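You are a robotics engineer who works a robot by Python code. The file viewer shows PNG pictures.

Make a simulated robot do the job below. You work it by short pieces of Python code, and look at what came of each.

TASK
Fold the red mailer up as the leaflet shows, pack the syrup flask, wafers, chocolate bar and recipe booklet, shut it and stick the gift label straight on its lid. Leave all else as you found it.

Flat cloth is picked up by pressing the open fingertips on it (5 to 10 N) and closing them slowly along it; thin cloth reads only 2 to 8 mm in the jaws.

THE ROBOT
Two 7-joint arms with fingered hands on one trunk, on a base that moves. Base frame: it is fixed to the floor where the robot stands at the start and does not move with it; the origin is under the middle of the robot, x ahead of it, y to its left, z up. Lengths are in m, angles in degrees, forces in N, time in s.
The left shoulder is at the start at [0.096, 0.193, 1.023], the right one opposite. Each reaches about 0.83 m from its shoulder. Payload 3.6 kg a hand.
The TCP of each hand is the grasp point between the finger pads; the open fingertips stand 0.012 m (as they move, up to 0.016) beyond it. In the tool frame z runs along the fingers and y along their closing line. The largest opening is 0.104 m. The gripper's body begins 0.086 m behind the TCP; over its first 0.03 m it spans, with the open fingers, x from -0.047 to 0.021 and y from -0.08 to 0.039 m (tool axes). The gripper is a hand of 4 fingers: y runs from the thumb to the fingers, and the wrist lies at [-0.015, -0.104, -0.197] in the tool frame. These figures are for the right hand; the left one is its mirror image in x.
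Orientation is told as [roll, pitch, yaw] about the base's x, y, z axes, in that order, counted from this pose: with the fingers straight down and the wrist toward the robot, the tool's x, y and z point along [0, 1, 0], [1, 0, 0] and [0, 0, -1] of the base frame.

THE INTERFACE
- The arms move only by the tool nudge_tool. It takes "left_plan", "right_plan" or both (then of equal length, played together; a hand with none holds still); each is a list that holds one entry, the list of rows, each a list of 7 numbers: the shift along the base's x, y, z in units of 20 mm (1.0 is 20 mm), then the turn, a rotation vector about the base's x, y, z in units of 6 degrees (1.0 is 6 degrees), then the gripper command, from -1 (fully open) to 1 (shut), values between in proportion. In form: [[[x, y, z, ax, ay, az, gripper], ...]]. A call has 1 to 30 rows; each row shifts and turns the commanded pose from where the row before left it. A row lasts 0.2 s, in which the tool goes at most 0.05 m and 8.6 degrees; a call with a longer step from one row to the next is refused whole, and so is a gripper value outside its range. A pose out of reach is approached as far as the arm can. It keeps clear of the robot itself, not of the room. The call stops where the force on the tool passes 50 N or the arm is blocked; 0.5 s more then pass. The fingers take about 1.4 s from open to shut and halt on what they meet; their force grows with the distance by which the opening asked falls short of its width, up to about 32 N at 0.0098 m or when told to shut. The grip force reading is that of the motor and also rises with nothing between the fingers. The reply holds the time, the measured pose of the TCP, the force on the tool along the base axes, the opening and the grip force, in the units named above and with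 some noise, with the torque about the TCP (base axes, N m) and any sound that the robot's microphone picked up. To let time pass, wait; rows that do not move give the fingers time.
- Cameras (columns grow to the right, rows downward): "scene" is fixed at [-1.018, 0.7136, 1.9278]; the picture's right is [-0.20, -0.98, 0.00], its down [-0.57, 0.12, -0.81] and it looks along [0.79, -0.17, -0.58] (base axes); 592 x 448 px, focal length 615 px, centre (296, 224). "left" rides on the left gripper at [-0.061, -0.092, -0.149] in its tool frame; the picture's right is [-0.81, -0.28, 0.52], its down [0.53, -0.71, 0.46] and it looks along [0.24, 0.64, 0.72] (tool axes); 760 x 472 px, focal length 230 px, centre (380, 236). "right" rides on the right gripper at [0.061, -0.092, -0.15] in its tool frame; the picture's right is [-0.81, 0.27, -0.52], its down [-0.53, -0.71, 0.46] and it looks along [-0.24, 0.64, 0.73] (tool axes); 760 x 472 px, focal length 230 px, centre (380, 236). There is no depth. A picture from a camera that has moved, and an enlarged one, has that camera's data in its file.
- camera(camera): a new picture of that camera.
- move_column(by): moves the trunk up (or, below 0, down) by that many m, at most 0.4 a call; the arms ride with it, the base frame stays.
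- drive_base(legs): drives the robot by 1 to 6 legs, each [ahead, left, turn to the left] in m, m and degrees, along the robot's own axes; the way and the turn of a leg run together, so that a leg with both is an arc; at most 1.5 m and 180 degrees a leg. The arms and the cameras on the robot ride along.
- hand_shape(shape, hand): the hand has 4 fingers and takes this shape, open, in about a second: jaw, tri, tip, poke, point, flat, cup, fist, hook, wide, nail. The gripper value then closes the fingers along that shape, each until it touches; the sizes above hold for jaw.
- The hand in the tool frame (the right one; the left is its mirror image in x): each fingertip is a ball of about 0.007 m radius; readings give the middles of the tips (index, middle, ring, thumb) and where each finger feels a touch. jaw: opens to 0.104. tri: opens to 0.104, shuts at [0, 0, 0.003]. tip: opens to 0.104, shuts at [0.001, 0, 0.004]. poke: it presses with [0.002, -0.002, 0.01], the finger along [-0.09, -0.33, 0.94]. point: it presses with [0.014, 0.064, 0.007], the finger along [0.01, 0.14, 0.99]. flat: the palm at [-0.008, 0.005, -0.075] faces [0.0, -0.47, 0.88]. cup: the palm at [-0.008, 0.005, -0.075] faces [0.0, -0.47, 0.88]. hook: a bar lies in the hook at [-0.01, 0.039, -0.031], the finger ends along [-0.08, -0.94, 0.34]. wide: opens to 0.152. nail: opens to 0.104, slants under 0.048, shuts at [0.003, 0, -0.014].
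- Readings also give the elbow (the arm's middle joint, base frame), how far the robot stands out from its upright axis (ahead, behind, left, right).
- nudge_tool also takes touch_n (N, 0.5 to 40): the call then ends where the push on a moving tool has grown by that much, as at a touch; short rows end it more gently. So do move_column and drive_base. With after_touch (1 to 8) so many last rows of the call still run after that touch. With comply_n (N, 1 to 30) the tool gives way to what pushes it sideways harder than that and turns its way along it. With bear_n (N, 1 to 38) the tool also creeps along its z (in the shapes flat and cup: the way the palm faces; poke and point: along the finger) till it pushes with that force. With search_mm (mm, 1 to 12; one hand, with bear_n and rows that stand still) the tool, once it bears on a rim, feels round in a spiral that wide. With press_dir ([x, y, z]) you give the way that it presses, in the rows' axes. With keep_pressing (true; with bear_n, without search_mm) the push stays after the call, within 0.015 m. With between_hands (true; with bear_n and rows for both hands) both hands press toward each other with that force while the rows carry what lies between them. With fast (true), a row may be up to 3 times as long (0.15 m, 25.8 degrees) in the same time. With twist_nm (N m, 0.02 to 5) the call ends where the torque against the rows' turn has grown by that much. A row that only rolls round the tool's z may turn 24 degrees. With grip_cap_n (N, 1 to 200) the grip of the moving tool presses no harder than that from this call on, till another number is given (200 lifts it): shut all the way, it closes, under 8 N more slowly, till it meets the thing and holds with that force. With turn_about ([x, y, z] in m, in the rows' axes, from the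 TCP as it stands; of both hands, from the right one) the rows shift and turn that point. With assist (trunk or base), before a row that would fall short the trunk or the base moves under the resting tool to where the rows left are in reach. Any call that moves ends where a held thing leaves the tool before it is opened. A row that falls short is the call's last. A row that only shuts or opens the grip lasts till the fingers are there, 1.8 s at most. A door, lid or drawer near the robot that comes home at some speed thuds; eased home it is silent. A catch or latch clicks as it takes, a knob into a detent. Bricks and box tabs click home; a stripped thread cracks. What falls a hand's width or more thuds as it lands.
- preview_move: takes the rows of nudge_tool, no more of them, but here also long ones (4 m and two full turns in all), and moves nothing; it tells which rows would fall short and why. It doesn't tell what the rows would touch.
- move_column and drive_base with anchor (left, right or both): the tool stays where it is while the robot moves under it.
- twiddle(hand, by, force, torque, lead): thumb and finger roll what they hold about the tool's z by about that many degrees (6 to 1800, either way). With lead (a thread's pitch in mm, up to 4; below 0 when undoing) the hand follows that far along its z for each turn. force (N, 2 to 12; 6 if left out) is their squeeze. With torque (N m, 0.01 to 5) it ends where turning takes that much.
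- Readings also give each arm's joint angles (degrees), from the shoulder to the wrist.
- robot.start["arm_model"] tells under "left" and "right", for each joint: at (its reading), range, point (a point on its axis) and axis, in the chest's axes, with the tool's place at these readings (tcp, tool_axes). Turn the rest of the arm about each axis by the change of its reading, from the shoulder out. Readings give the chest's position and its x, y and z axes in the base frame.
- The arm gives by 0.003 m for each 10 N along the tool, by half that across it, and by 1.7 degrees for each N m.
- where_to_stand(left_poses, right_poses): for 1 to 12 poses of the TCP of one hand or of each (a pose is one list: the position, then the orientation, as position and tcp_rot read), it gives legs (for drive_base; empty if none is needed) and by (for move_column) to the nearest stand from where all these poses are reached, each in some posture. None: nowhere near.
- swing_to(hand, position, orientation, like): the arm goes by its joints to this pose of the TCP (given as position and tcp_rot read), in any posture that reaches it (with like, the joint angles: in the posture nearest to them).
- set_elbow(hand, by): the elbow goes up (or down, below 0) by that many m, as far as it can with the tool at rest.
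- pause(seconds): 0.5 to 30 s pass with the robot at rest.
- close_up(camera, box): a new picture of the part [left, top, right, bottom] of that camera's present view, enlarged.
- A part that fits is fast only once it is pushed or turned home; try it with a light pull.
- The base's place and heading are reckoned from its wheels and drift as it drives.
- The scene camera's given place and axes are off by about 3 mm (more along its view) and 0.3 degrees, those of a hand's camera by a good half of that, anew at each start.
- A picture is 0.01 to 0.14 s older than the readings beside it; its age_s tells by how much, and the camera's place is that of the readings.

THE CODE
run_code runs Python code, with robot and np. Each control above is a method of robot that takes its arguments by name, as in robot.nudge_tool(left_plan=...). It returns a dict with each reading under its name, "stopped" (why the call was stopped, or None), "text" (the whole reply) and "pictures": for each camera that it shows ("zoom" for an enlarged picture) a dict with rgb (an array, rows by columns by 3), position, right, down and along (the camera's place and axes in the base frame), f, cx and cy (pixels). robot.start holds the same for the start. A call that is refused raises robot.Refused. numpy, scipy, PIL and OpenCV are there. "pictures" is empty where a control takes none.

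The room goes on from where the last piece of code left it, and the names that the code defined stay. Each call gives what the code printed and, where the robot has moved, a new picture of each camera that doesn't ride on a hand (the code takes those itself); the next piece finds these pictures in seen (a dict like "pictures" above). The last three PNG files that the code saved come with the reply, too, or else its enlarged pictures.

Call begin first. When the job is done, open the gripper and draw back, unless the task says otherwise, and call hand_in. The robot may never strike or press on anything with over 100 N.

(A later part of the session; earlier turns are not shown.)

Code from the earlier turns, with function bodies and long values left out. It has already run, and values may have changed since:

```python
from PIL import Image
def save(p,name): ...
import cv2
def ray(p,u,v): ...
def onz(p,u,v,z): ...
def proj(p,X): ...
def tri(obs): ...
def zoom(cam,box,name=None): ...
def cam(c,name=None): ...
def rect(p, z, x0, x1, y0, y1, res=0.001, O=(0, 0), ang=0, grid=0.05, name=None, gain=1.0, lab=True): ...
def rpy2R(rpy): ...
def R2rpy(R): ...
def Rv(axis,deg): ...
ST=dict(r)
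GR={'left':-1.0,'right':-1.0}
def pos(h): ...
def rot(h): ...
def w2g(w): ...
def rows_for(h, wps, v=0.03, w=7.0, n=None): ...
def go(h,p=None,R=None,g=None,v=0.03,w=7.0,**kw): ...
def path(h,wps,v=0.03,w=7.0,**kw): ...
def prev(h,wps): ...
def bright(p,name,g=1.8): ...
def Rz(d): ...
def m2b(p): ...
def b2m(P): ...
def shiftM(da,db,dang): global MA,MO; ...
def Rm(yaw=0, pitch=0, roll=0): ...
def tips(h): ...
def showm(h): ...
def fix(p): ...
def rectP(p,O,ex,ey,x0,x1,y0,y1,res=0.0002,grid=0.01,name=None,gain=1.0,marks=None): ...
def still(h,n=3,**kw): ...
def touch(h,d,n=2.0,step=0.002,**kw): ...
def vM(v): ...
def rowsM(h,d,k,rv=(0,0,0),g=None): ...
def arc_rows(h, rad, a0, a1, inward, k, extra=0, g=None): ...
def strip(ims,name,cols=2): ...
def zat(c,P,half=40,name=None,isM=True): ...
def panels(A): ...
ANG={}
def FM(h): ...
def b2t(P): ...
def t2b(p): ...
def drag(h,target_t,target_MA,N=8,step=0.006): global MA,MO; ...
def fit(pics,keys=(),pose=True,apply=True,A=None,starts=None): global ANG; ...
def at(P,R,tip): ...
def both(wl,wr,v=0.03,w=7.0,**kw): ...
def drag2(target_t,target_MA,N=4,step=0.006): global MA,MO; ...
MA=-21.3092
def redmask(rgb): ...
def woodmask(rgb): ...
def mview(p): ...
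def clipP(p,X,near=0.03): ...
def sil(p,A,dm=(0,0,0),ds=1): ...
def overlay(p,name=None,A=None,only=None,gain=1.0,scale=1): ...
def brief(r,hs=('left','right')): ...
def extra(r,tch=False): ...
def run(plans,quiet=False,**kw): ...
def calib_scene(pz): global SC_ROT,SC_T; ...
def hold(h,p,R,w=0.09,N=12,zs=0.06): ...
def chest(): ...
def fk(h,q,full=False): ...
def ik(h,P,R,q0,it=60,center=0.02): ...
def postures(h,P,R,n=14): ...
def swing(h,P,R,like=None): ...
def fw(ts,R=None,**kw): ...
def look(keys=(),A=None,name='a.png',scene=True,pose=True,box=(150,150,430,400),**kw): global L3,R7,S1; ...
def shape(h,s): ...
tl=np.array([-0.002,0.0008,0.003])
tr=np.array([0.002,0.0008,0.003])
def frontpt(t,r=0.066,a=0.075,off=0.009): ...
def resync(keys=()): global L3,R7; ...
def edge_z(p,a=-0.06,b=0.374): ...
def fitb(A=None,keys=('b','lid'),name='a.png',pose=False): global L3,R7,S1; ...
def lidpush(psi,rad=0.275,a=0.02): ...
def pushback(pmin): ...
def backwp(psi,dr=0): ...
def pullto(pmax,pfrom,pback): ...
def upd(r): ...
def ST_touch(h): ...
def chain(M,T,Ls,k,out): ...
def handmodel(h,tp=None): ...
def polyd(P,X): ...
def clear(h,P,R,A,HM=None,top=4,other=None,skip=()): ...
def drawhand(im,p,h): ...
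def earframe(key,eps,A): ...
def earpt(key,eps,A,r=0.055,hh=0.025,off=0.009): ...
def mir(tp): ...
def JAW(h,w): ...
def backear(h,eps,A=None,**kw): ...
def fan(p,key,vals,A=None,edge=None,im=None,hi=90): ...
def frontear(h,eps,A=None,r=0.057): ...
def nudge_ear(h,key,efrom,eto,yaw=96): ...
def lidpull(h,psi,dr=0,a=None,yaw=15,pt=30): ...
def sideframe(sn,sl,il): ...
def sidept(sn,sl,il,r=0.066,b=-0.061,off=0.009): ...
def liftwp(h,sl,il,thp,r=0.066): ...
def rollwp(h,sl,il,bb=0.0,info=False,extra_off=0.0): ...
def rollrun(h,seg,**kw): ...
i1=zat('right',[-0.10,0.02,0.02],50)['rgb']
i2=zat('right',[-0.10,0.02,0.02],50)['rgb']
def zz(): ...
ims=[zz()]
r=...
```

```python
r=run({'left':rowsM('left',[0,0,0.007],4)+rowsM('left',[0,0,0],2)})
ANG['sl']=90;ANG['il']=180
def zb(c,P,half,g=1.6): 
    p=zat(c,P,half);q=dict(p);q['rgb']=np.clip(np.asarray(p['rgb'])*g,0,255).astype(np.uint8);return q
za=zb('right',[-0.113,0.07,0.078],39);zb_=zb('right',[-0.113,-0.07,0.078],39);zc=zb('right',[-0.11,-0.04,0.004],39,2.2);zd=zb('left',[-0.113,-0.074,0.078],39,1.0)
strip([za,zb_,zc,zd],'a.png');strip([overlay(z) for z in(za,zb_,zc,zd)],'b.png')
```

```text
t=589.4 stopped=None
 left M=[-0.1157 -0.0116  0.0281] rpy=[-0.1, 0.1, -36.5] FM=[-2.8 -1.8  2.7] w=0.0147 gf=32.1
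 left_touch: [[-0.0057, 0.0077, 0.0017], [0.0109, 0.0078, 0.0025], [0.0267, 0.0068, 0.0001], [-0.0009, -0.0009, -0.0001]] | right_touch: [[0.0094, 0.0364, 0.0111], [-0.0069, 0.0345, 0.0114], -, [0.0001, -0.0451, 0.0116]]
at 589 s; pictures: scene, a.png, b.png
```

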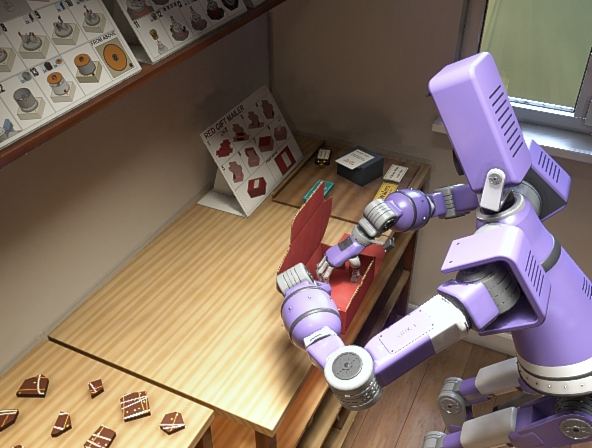

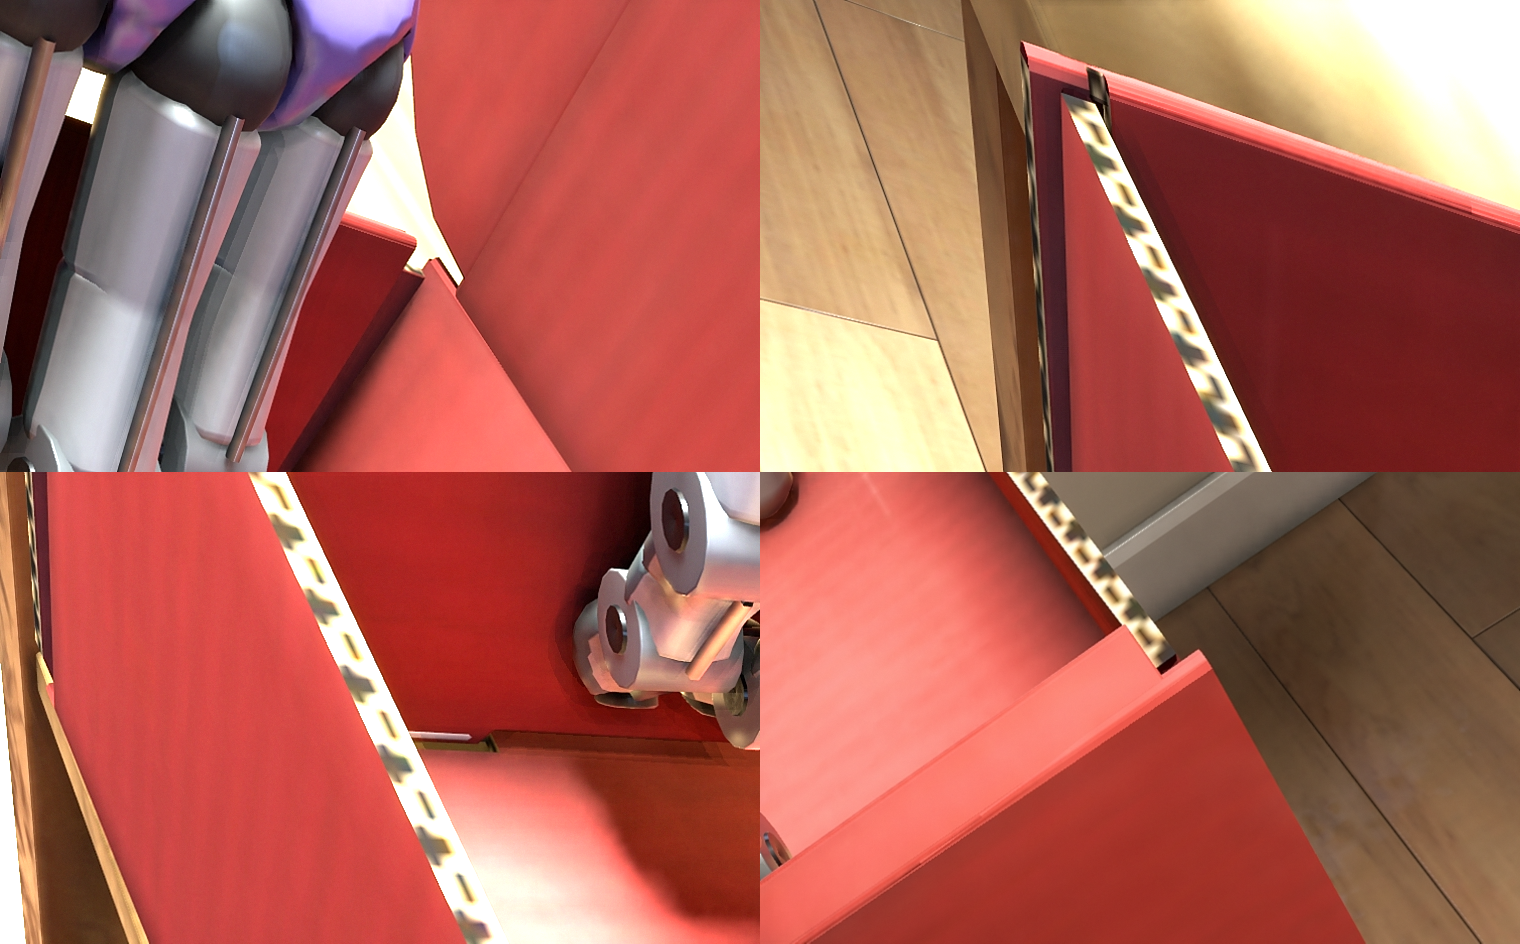

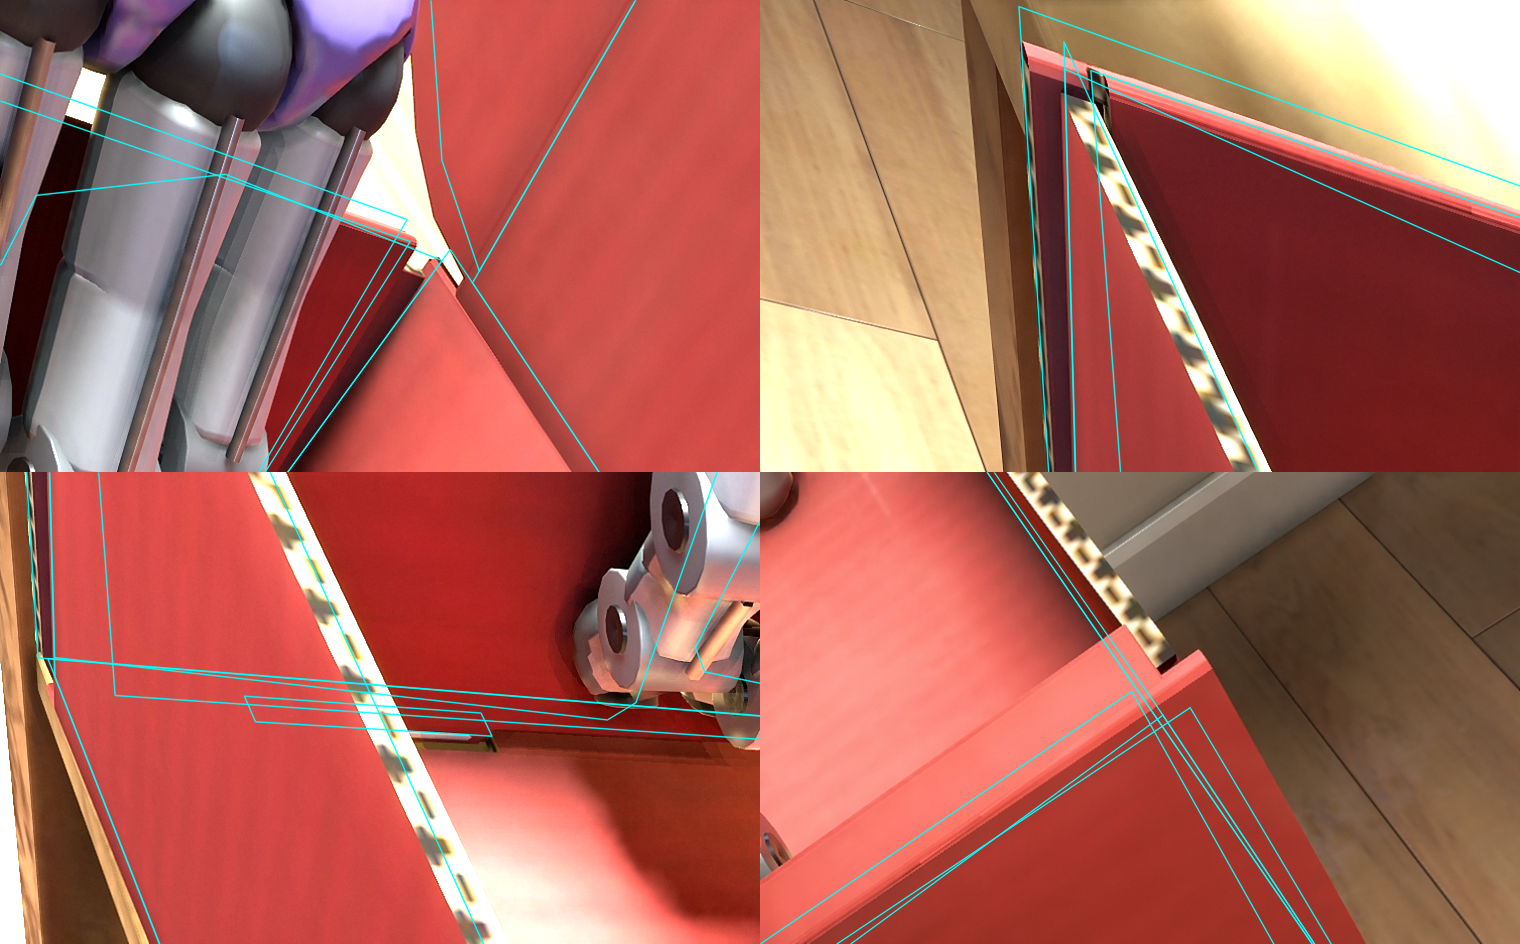

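```python
import inspect
pl=cam('left');pr=cam('right');ps=cam('scene')
save(pl,'l.png') if False else None
Image.fromarray(np.asarray(pl['rgb'])).save('l.png');Image.fromarray(np.asarray(pr['rgb'])).save('r.png');Image.fromarray(np.asarray(ps['rgb'])).save('s.png')
```

```text
at 589 s; pictures: l.png, r.png, s.png
```

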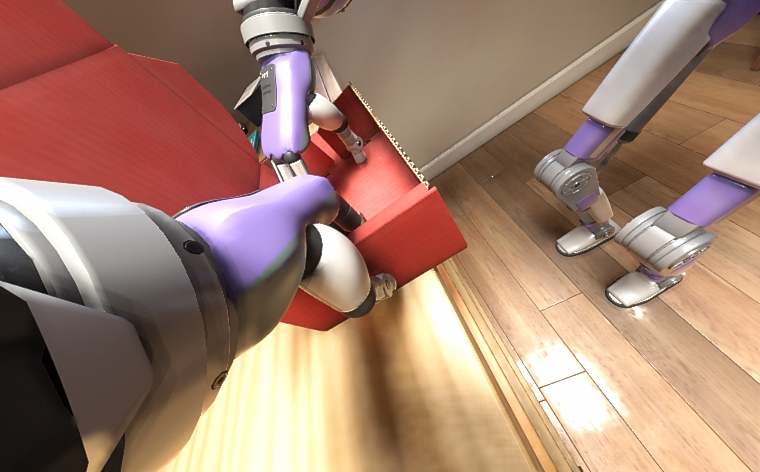

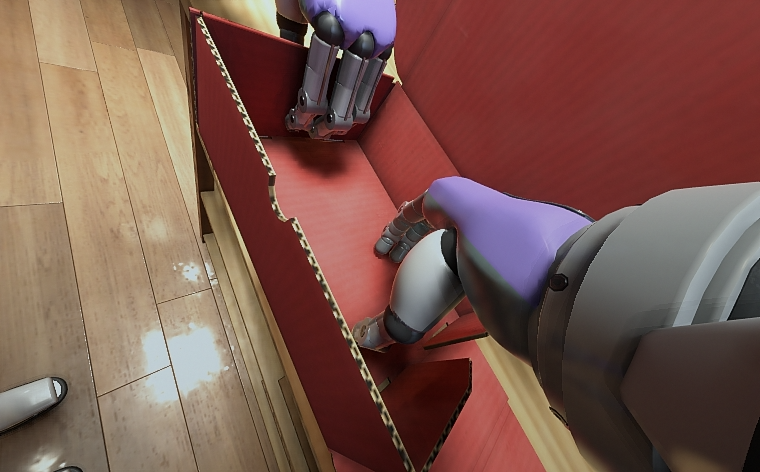

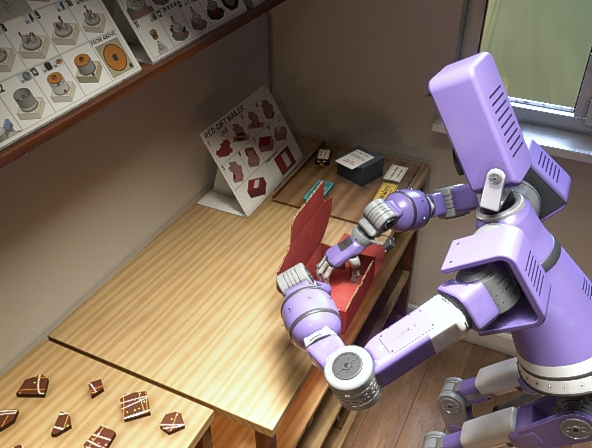

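```python
showm('left');showm('right');print(FM('left'),FM('right'),ST_touch('left'))
z1=zb('right',[-0.108,-0.04,0.005],36,1.9);z2=zb('right',[-0.108,0.04,0.005],36,1.9)
z3=zb('right',[-0.112,-0.07,0.075],40,1.7);z4=zb('left',[-0.112,-0.07,0.075],45,1.3)
strip([z1,z2,z3,z4],'a.png')
```

```text
left M pos [-0.1157 -0.0116  0.0281] tips
 [[-0.1039 -0.017   0.0261]
 [-0.1036 -0.0004  0.0266]
 [-0.1032  0.0148  0.0276]
 [-0.1209 -0.0126  0.0274]]
right M pos [ 0.0476 -0.0028  0.0139] tips
 [[ 0.0226  0.0206  0.0109]
 [ 0.034   0.0329  0.0105]
 [ 0.0454  0.0433  0.0142]
 [ 0.0741 -0.0319  0.0123]]
[-2.7819 -1.7863  2.7   ] [ 3.3322 -0.6606 16.7   ] [[-0.0057, 0.0077, 0.0017], [0.0109, 0.0078, 0.0025], [0.0267, 0.0068, 0.0001], [-0.0009, -0.0009, -0.0001]]
at 589 s; pictures: a.png
```

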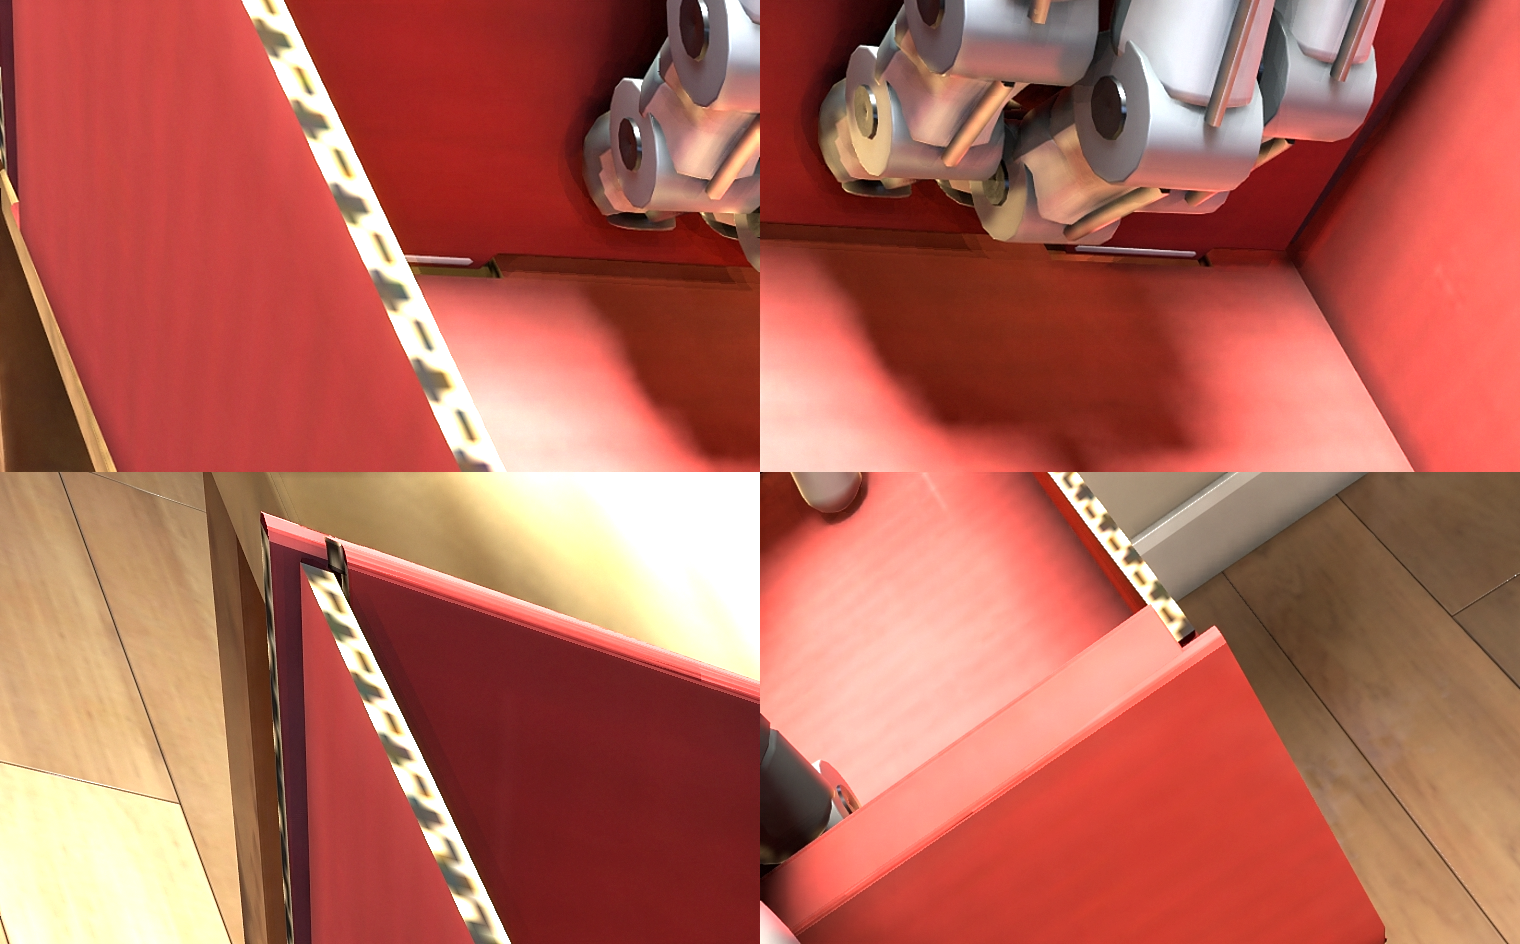

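```python
def crop(p,P,hw,hh,sc=4,g=1.0):
    u,v=proj(p,m2b(P));im=np.asarray(p['rgb']).astype(float)*g
    u0,v0=int(max(0,u-hw)),int(max(0,v-hh))
    c=np.clip(im[v0:v0+2*hh,u0:u0+2*hw],0,255).astype(np.uint8)
    return cv2.resize(c,None,fx=sc,fy=sc,interpolation=cv2.INTER_CUBIC),(u0,v0)
def gam(im,g=0.55): return (255*(np.asarray(im)/255.)**g).astype(np.uint8)
z1=zat('right',[-0.108,-0.03,0.003],24);z2=zat('right',[-0.108,0.045,0.003],24)
print(b2m(z1['position']),z1['f'])
c1,o1=crop(z1,[-0.108,-0.03,0.003],190,118,2);c2,o2=crop(z2,[-0.108,0.045,0.003],190,118,2)
strip([gam(z1['rgb']),gam(z2['rgb']),gam(c1),gam(c2)],'a.png');print(o1,o2)
```

```text
[ 0.0565 -0.1123  0.161 ] 2237.9
(194, 126) (191, 121)
at 589 s; pictures: a.png
```

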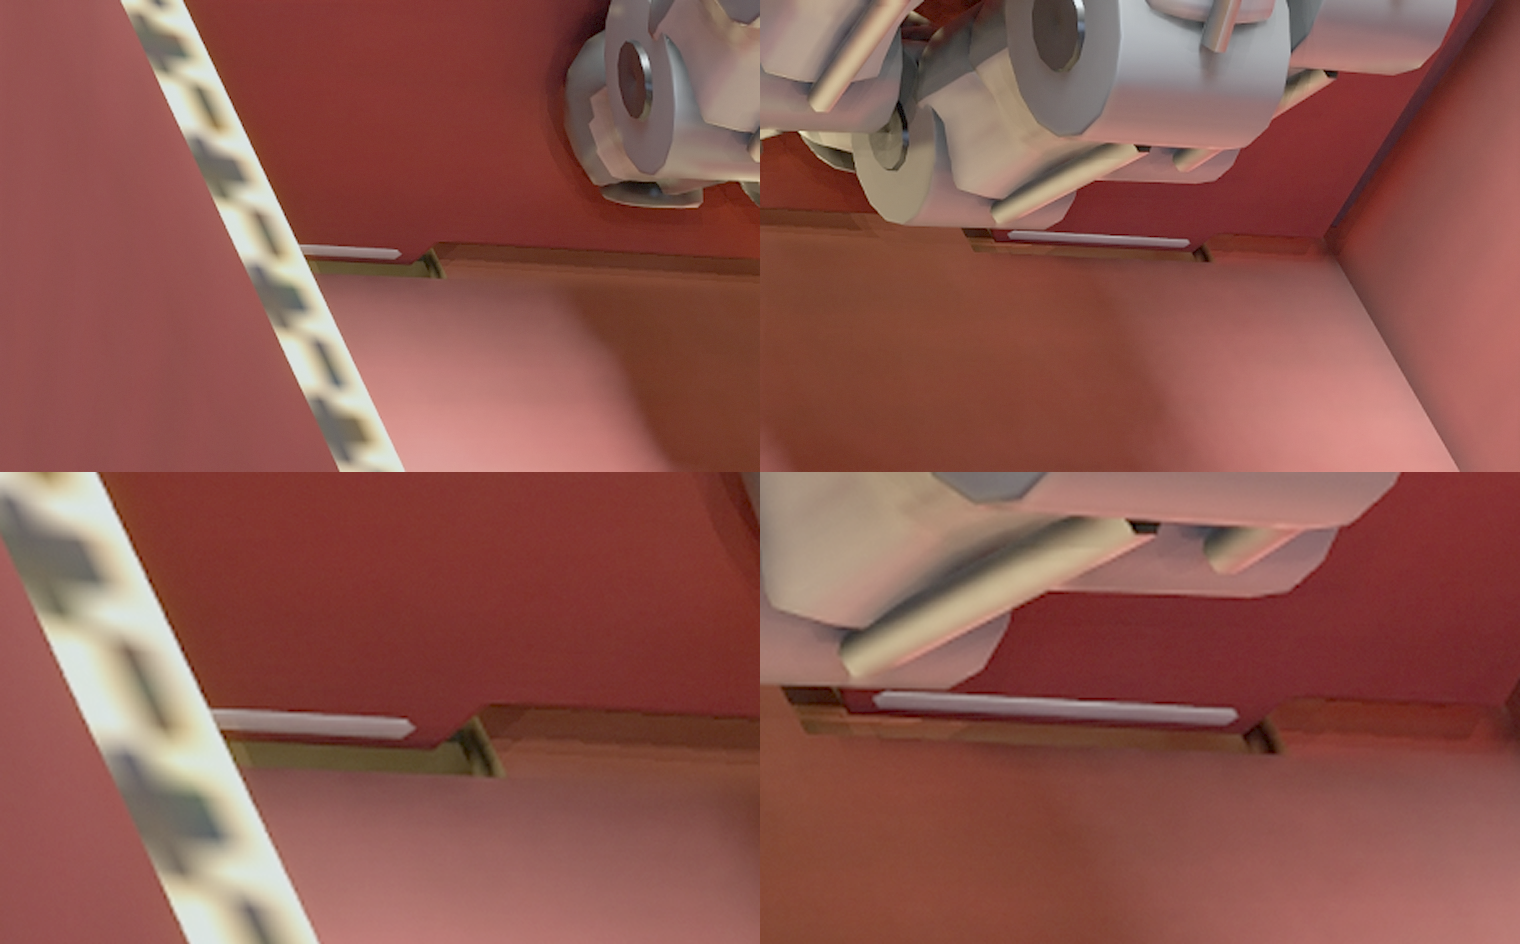

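```python
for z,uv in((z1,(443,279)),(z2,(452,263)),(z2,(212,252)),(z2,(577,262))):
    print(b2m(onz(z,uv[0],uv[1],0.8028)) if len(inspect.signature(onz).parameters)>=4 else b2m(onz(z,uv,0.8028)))
print(tr,tl)
r=run({'right':rowsM('right',[0,0,0.02],3,g=w2g(0.064))+rowsM('right',[0.0,0,0.10],5,g=w2g(0.064))})
print(r['right_joint angles'],r['left_joint angles'])
```

```text
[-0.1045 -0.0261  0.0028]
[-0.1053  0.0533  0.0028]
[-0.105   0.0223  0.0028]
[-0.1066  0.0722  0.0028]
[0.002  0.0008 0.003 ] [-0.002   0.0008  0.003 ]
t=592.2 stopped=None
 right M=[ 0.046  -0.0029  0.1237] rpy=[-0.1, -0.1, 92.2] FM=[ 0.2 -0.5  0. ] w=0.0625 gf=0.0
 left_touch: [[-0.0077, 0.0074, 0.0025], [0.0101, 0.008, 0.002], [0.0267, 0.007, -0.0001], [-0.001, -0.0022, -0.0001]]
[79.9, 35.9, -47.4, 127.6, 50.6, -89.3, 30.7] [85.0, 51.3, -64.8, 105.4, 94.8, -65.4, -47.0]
at 592 s; pictures: scene
```

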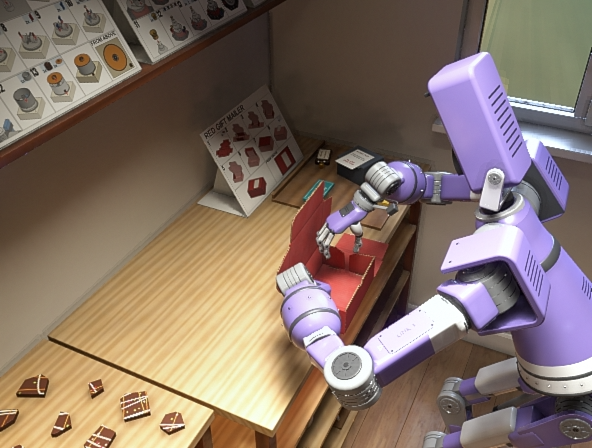

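```python
shiftM(0.003,-0.002,0)
shape('right','poke');print(np.array(ST['right_fingertips']),GR)
oL=('left',pos('left'),rot('left'),None)
ix=np.array(ST['right_fingertips'][0])
for yaw,pt,rl in[(0,15,0),(0,30,0),(20,25,0),(40,25,0),(40,25,-15),(60,25,-20),(90,25,-20),(90,25,20),(40,25,15),(20,35,10)]:
    R=Rm(yaw,pt,rl)
    for b in(-0.056,):
        P=at([-0.113,b,0.083+0.0075],R,ix)
        print(yaw,pt,rl,b2m(P).round(3),(Rz(-MA)@R@np.array([-0.09,-0.33,0.94])).round(2),clear('right',P,R,ANG,other=oL))
```

```text
[[ 0.0025  0.0014  0.0036]
 [-0.0088 -0.0042 -0.0472]
 [-0.0252 -0.0071 -0.0547]
 [ 0.0064 -0.004  -0.0413]] {'left': 0.9038461538461539, 'right': -1}
0 15 0 [-0.111 -0.058  0.094] [ 0.09 -0.08 -0.99] [(2, 'il', 'idx2'), (3, 'sl', 'idx2'), (6, 'OTHER palm', 'mid0'), (6, 'efl', 'idx2')]
0 30 0 [-0.111 -0.059  0.093] [ 0.09  0.18 -0.98] [(2, 'il', 'idx2'), (3, 'sl', 'idx2'), (6, 'efl', 'idx2'), (13, 'f', 'idx2')]
20 25 0 [-0.11  -0.058  0.093] [ 0.05  0.12 -0.99] [(2, 'il', 'idx2'), (3, 'sl', 'idx2'), (6, 'efl', 'idx2'), (9, 'OTHER palm', 'mid0')]
40 25 0 [-0.109 -0.057  0.093] [ 0.01  0.13 -0.99] [(2, 'il', 'idx2'), (3, 'sl', 'idx2'), (6, 'OTHER palm', 'mid0'), (6, 'efl', 'idx2')]
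40 25 -15 [-0.11  -0.057  0.094] [ 0.2   0.27 -0.94] [(2, 'il', 'idx2'), (3, 'sl', 'idx2'), (6, 'efl', 'idx2'), (12, 'OTHER palm', 'mid0')]
60 25 -20 [-0.11  -0.057  0.094] [ 0.15  0.38 -0.91] [(2, 'il', 'idx2'), (3, 'sl', 'idx2'), (6, 'efl', 'idx2'), (12, 'OTHER palm', 'ring0')]
90 25 -20 [-0.11  -0.055  0.094] [-0.06  0.41 -0.91] [(2, 'il', 'idx2'), (3, 'sl', 'idx2'), (6, 'efl', 'idx2'), (8, 'OTHER palm', 'ring0')]
90 25 20 [-0.111 -0.052  0.092] [-0.09 -0.24 -0.97] [(-22, 'OTHER palm', 'ring1'), (-3, 'lid', 'wrist'), (-1, 'tuck', 'wrist'), (2, 'il', 'idx2')]
40 25 15 [-0.109 -0.056  0.092] [-0.18 -0.03 -0.98] [(-2, 'OTHER palm', 'ring0'), (2, 'il', 'idx2'), (3, 'sl', 'idx2'), (6, 'efl', 'idx2')]
20 35 10 [-0.109 -0.058  0.092] [-0.16  0.23 -0.96] [(2, 'il', 'idx2'), (3, 'sl', 'idx2'), (6, 'efl', 'idx2'), (13, 'f', 'idx2')]
at 594 s; pictures: scene
```

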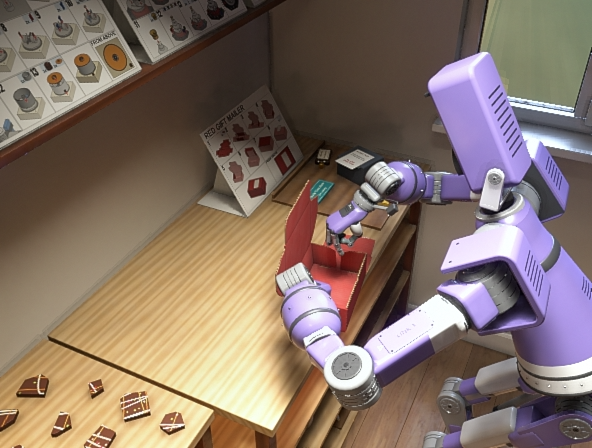

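```python
R=Rm(45,28,-8)
P0=at([-0.113,-0.056,0.083+0.0075+0.015],R,ix)
print(clear('right',P0,R,ANG,other=oL))
wps=[(m2b([-0.02,-0.06,0.125]),R,None),(P0,R,None)]
r=prev('right',wps)
postures('right',P0,R,1)
```

```text
[(16, 'OTHER palm', 'mid0'), (17, 'il', 'idx2'), (18, 'sl', 'idx2'), (21, 'efl', 'idx2')]
right hand would fall short: row 3, 4 (row 3: joint 4 at its end (1 is at the shoulder); short by 0.006 m and 2.0 degrees; another posture of the arm reaches the last pose; with assist the robot looks for a place from which the rows are in reach)
right fingertips at the last pose, as now bent (base frame): [[0.035, 0.388, 0.907], [0.043, 0.36, 0.95], [0.059, 0.355, 0.957], [0.028, 0.363, 0.943]]
from now [ 66.  19. -69. 136.  -2. -78.  39.] 0.0 8 elbow [ 0.27 -0.2   0.1 ]
at 594 s; pictures: scene
```

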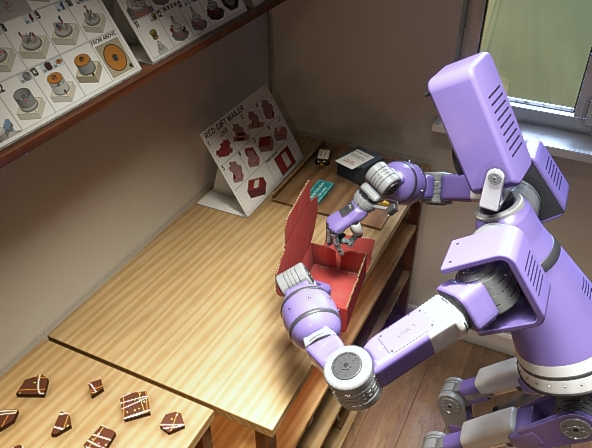

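```python
R1=Rm(42,10,-4)
wps=[(m2b([-0.045,-0.04,0.118]),R1,None),(P0,R,None)]
print(clear('right',wps[0][0],R1,ANG,other=oL))
r=prev('right',wps)
if 'short' not in r['text']:
    path('right',wps,0.015,4);still('right',2)
    showm('right')
    z1=zat('right',[-0.112,-0.056,0.08],60);z2=zat('left',[-0.112,-0.056,0.08],60)
    strip([cam('right'),cam('left'),z1,z2],'a.png')
```

```text
[(23, 'OTHER palm', 'idx2'), (41, 'f', 'idx2'), (64, 'il', 'idx2'), (68, 'efl', 'idx2')]
every row is in reach
right fingertips at the last pose, as now bent (base frame): [[0.035, 0.388, 0.907], [0.043, 0.36, 0.95], [0.058, 0.355, 0.957], [0.028, 0.363, 0.943]]
t=597.2 stopped=None
 right M=[-0.1075 -0.0593  0.1109] rpy=[-8.1, -27.7, 98.5] FM=[ 0.9 -0.6 -0.6] w=0.0 gf=0.0
 left_touch: [[-0.0053, 0.0092, 0.0026], [0.0107, 0.0074, 0.0008], [0.0279, 0.0048, 0.0004], [0.0003, -0.0011, 0.0]]
t=598.1 stopped=None
 right M=[-0.1076 -0.058   0.1097] rpy=[-7.9, -27.6, 98.6] FM=[-0.3 -1.1  0.1] w=0.0 gf=0.0
 left_touch: [[-0.0054, 0.0086, 0.0031], [0.0099, 0.0061, 0.0019], [0.0273, 0.0044, -0.0001], [0.0003, -0.0014, 0.0011]]
right M pos [-0.1076 -0.058   0.1097] tips
 [[-0.1104 -0.0588  0.1065]
 [-0.0877 -0.0748  0.1503]
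 [-0.072  -0.0691  0.1575]
 [-0.1006 -0.0821  0.1433]]
at 598 s; pictures: scene, a.png
```

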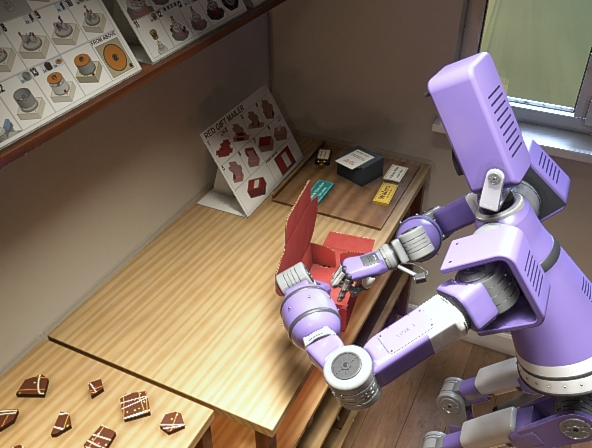

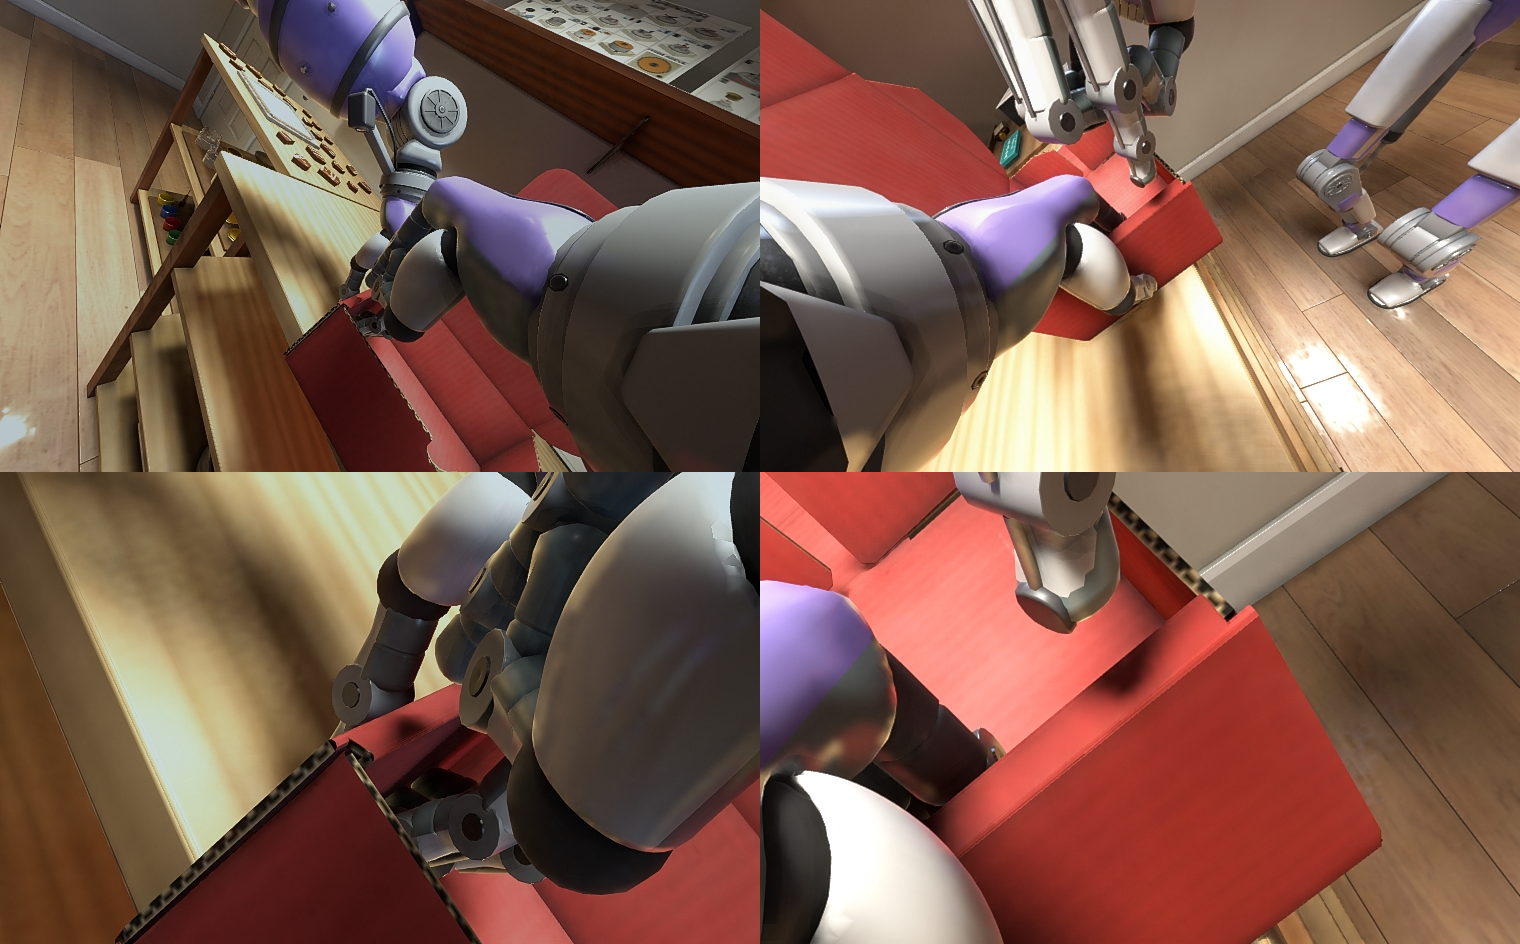

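```python
z1=zat('right',[-0.114,-0.076,0.08],18);z2=zat('left',[-0.114,-0.074,0.08],22)
print(b2m(z1['position']),b2m(z2['position']))
strip([gam(z1['rgb'],0.6),z2],'a.png')
```

```text
[-0.0612 -0.2195  0.1904] [-0.2095 -0.0696  0.1789]
at 598 s; pictures: a.png
```

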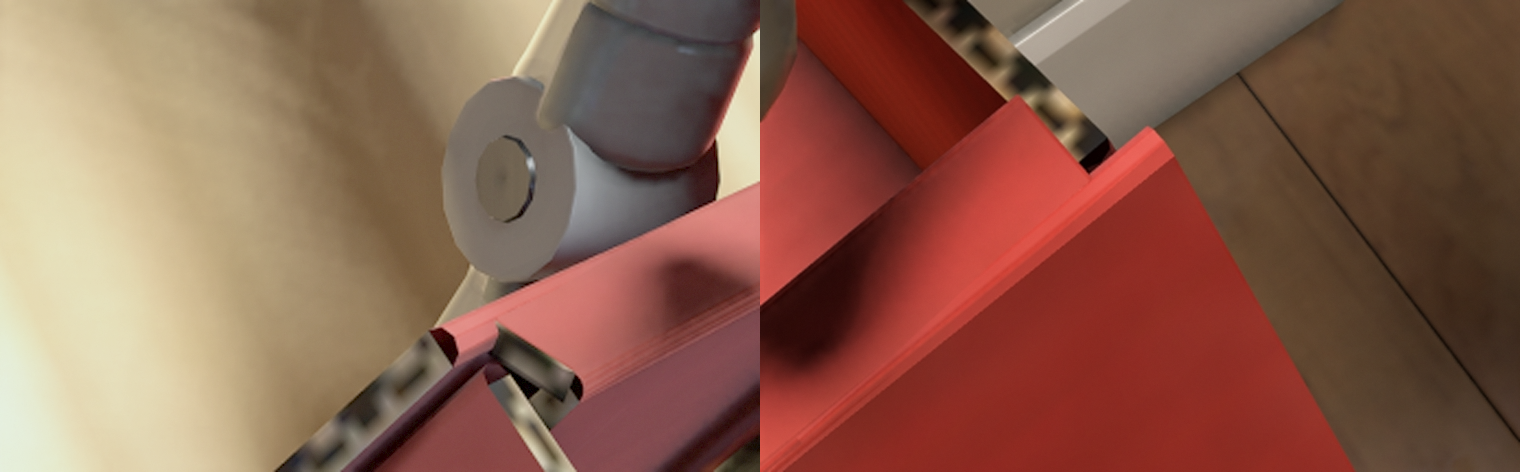

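```python
for nm,a_,b_ in(('outer top',(440,330),(390,128)),('bridge outer',(499,327),(330,178)),('bridge inner',(575,374),(258,97)),('front top end',(497,372),(345,150))):
    X,e=tri([(z1,*a_),(z2,*b_)]);print(nm,b2m(X).round(4),e)
showm('left')
```

```text
outer top [-0.1078 -0.0776  0.0811] [array([-1.5, -0.1]), array([-1.4, -0.5])]
bridge outer [-0.1073 -0.0731  0.0808] [array([-12.1,  -0.7]), array([-12.1,  -4.1])]
bridge inner [-0.102  -0.0725  0.0837] [array([-6.6, -0.1]), array([-6.4, -2.3])]
front top end [-0.1051 -0.0746  0.08  ] [array([-15.5,  -0.9]), array([-15.3,  -5.2])]
left M pos [-0.1166 -0.0079  0.0296] tips
 [[-0.1049 -0.013   0.0264]
 [-0.1062  0.003   0.0275]
 [-0.1075  0.0196  0.0295]
 [-0.1235 -0.0086  0.0282]]
at 598 s; pictures: none, as the robot has not moved
```

```python
pl=cam('left');pr=cam('right');zs=zat('scene',[0.05,0,0.08],75)
strip([overlay(pl),overlay(pr),overlay(zs)],'a.png')
```

```text
at 598 s; pictures: a.png
```

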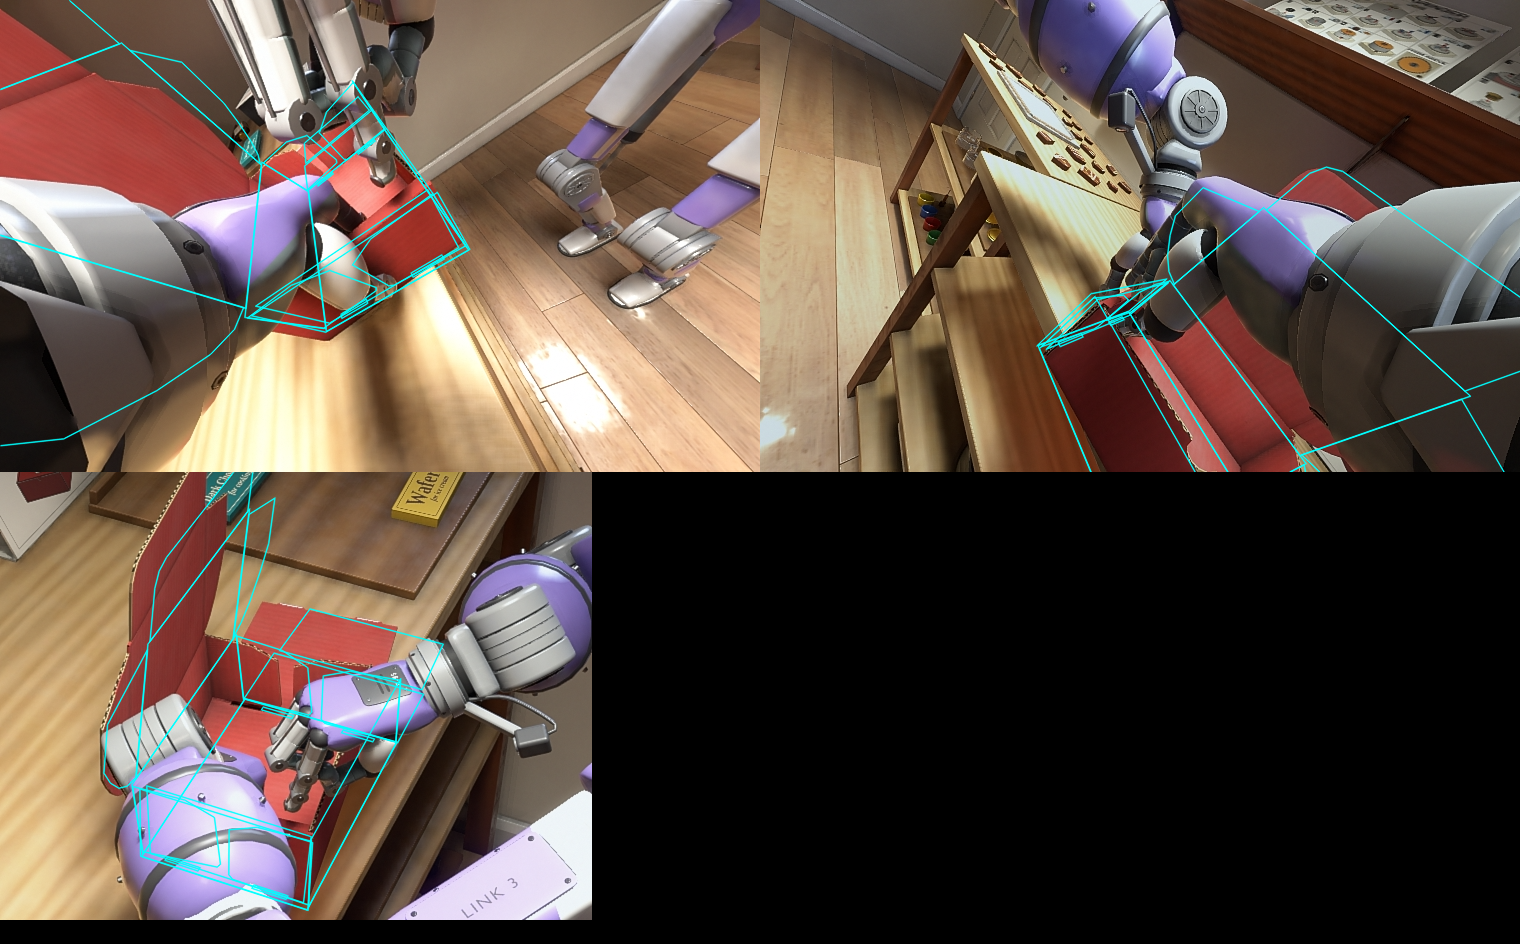

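```python
Xin=tri([(z1,575,374),(z2,258,97)])[0]
shiftM(0,0.014,7)
look(keys=('b','lid'))
print(b2m(Xin));showm('left');showm('right')
```

```text
fit [ 0.0029  0.002  -0.1858] {'b': np.float64(83.7), 'lid': np.float64(8.1)} -0.732
T [-0.0923  0.4058 -0.    ] 7.4
[-0.1144 -0.0758  0.0837]
left M pos [-0.1212 -0.01    0.0296] tips
 [[-0.1102 -0.0163  0.0264]
 [-0.1096 -0.0003  0.0275]
 [-0.1089  0.0164  0.0295]
 [-0.1281 -0.0098  0.0282]]
right M pos [-0.1182 -0.0607  0.1097] tips
 [[-0.1211 -0.0611  0.1065]
 [-0.1005 -0.0798  0.1503]
 [-0.0842 -0.076   0.1575]
 [-0.1141 -0.0855  0.1433]]
at 598 s; pictures: a.png
```

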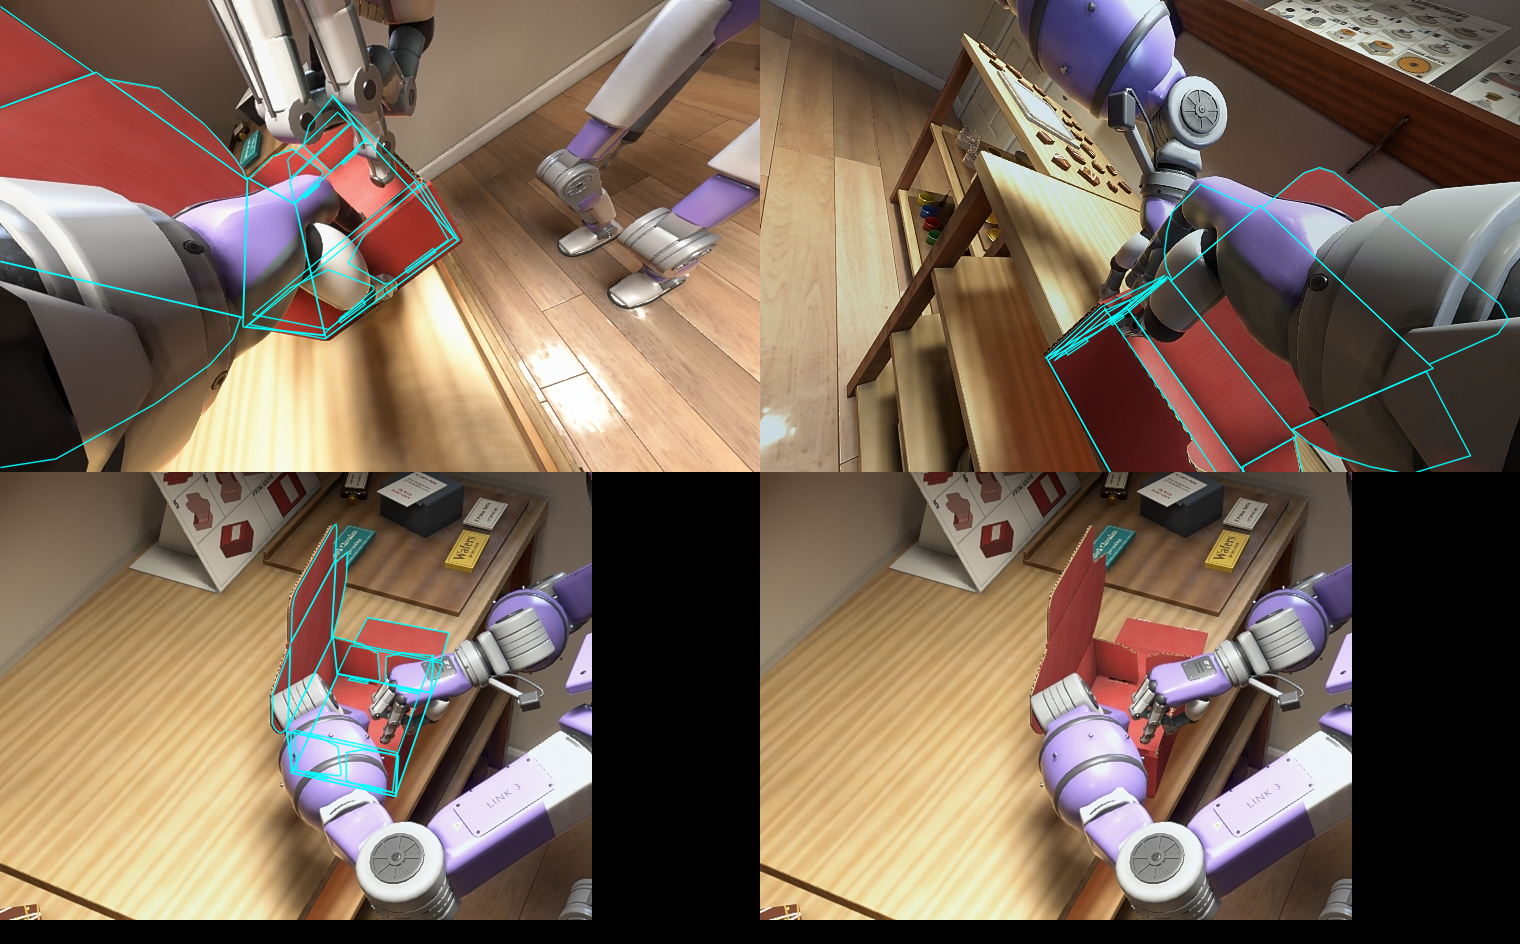

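```python
shiftM(-0.0035,-0.001,0)
Rp=rot('right');ix=np.array(ST['right_fingertips'][0])
go('right',at([-0.1122,-0.054,0.0837+0.007+0.005],Rp,ix),Rp,v=0.004,quiet=True);still('right',2,quiet=True)
r=touch('right',vM([0,0,-0.012]),2.5,step=0.001);showm('right');print(ST_touch('right'))
r=still('left',5,grip_cap_n=9)
showm('left')
z1=zat('right',[-0.114,-0.07,0.08],22);z2=zat('left',[-0.114,-0.064,0.08],35)
strip([gam(z1['rgb'],0.6),z2],'a.png')
```

```text
t=602.2 stopped=stopped in row 9 (right hand): the force on the tool changed by as much as was asked; the commanded pose now lies on the row's line, as far along as the tool got
 right M=[-0.1102 -0.054   0.0921] rpy=[-7.9, -27.6, 98.6] FM=[ 0.5 -0.5  1.5] w=0.0 gf=0.0
 left_touch: [[-0.0062, 0.0074, 0.0034], [0.0105, 0.0066, 0.003], [0.0268, 0.0038, 0.0], [0.0002, -0.0026, 0.0016]] | right_touch: [[0.0039, -0.0011, 0.0077], -, -, -] | stopped in row 9 (right hand): the force on the tool changed by as much as was asked; the commanded pose now lies on the row's line, as far along as the tool got
right M pos [-0.1102 -0.054   0.0921] tips
 [[-0.1134 -0.0533  0.0899]
 [-0.0925 -0.0731  0.1327]
 [-0.0762 -0.0693  0.1399]
 [-0.1061 -0.0788  0.1257]]
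[[0.0039, -0.0011, 0.0077], None, None, None]
t=603.5 stopped=None
 left M=[-0.1195 -0.008   0.0308] rpy=[0.0, 0.0, -36.2] FM=[0.9 0.5 1.9] w=0.0121 gf=9.8
 left_touch: [[-0.0058, 0.0074, 0.0032], [0.01, 0.0061, 0.0021], [0.0266, 0.0035, 0.0002], [-0.0003, -0.0023, 0.0019]] | right_touch: [[0.0045, -0.0015, 0.0082], -, -, -]
left M pos [-0.1195 -0.008   0.0308] tips
 [[-0.108  -0.0151  0.0273]
 [-0.1061  0.0017  0.0288]
 [-0.106   0.0191  0.0305]
 [-0.1284 -0.0073  0.0287]]
at 603 s; pictures: scene, a.png
```

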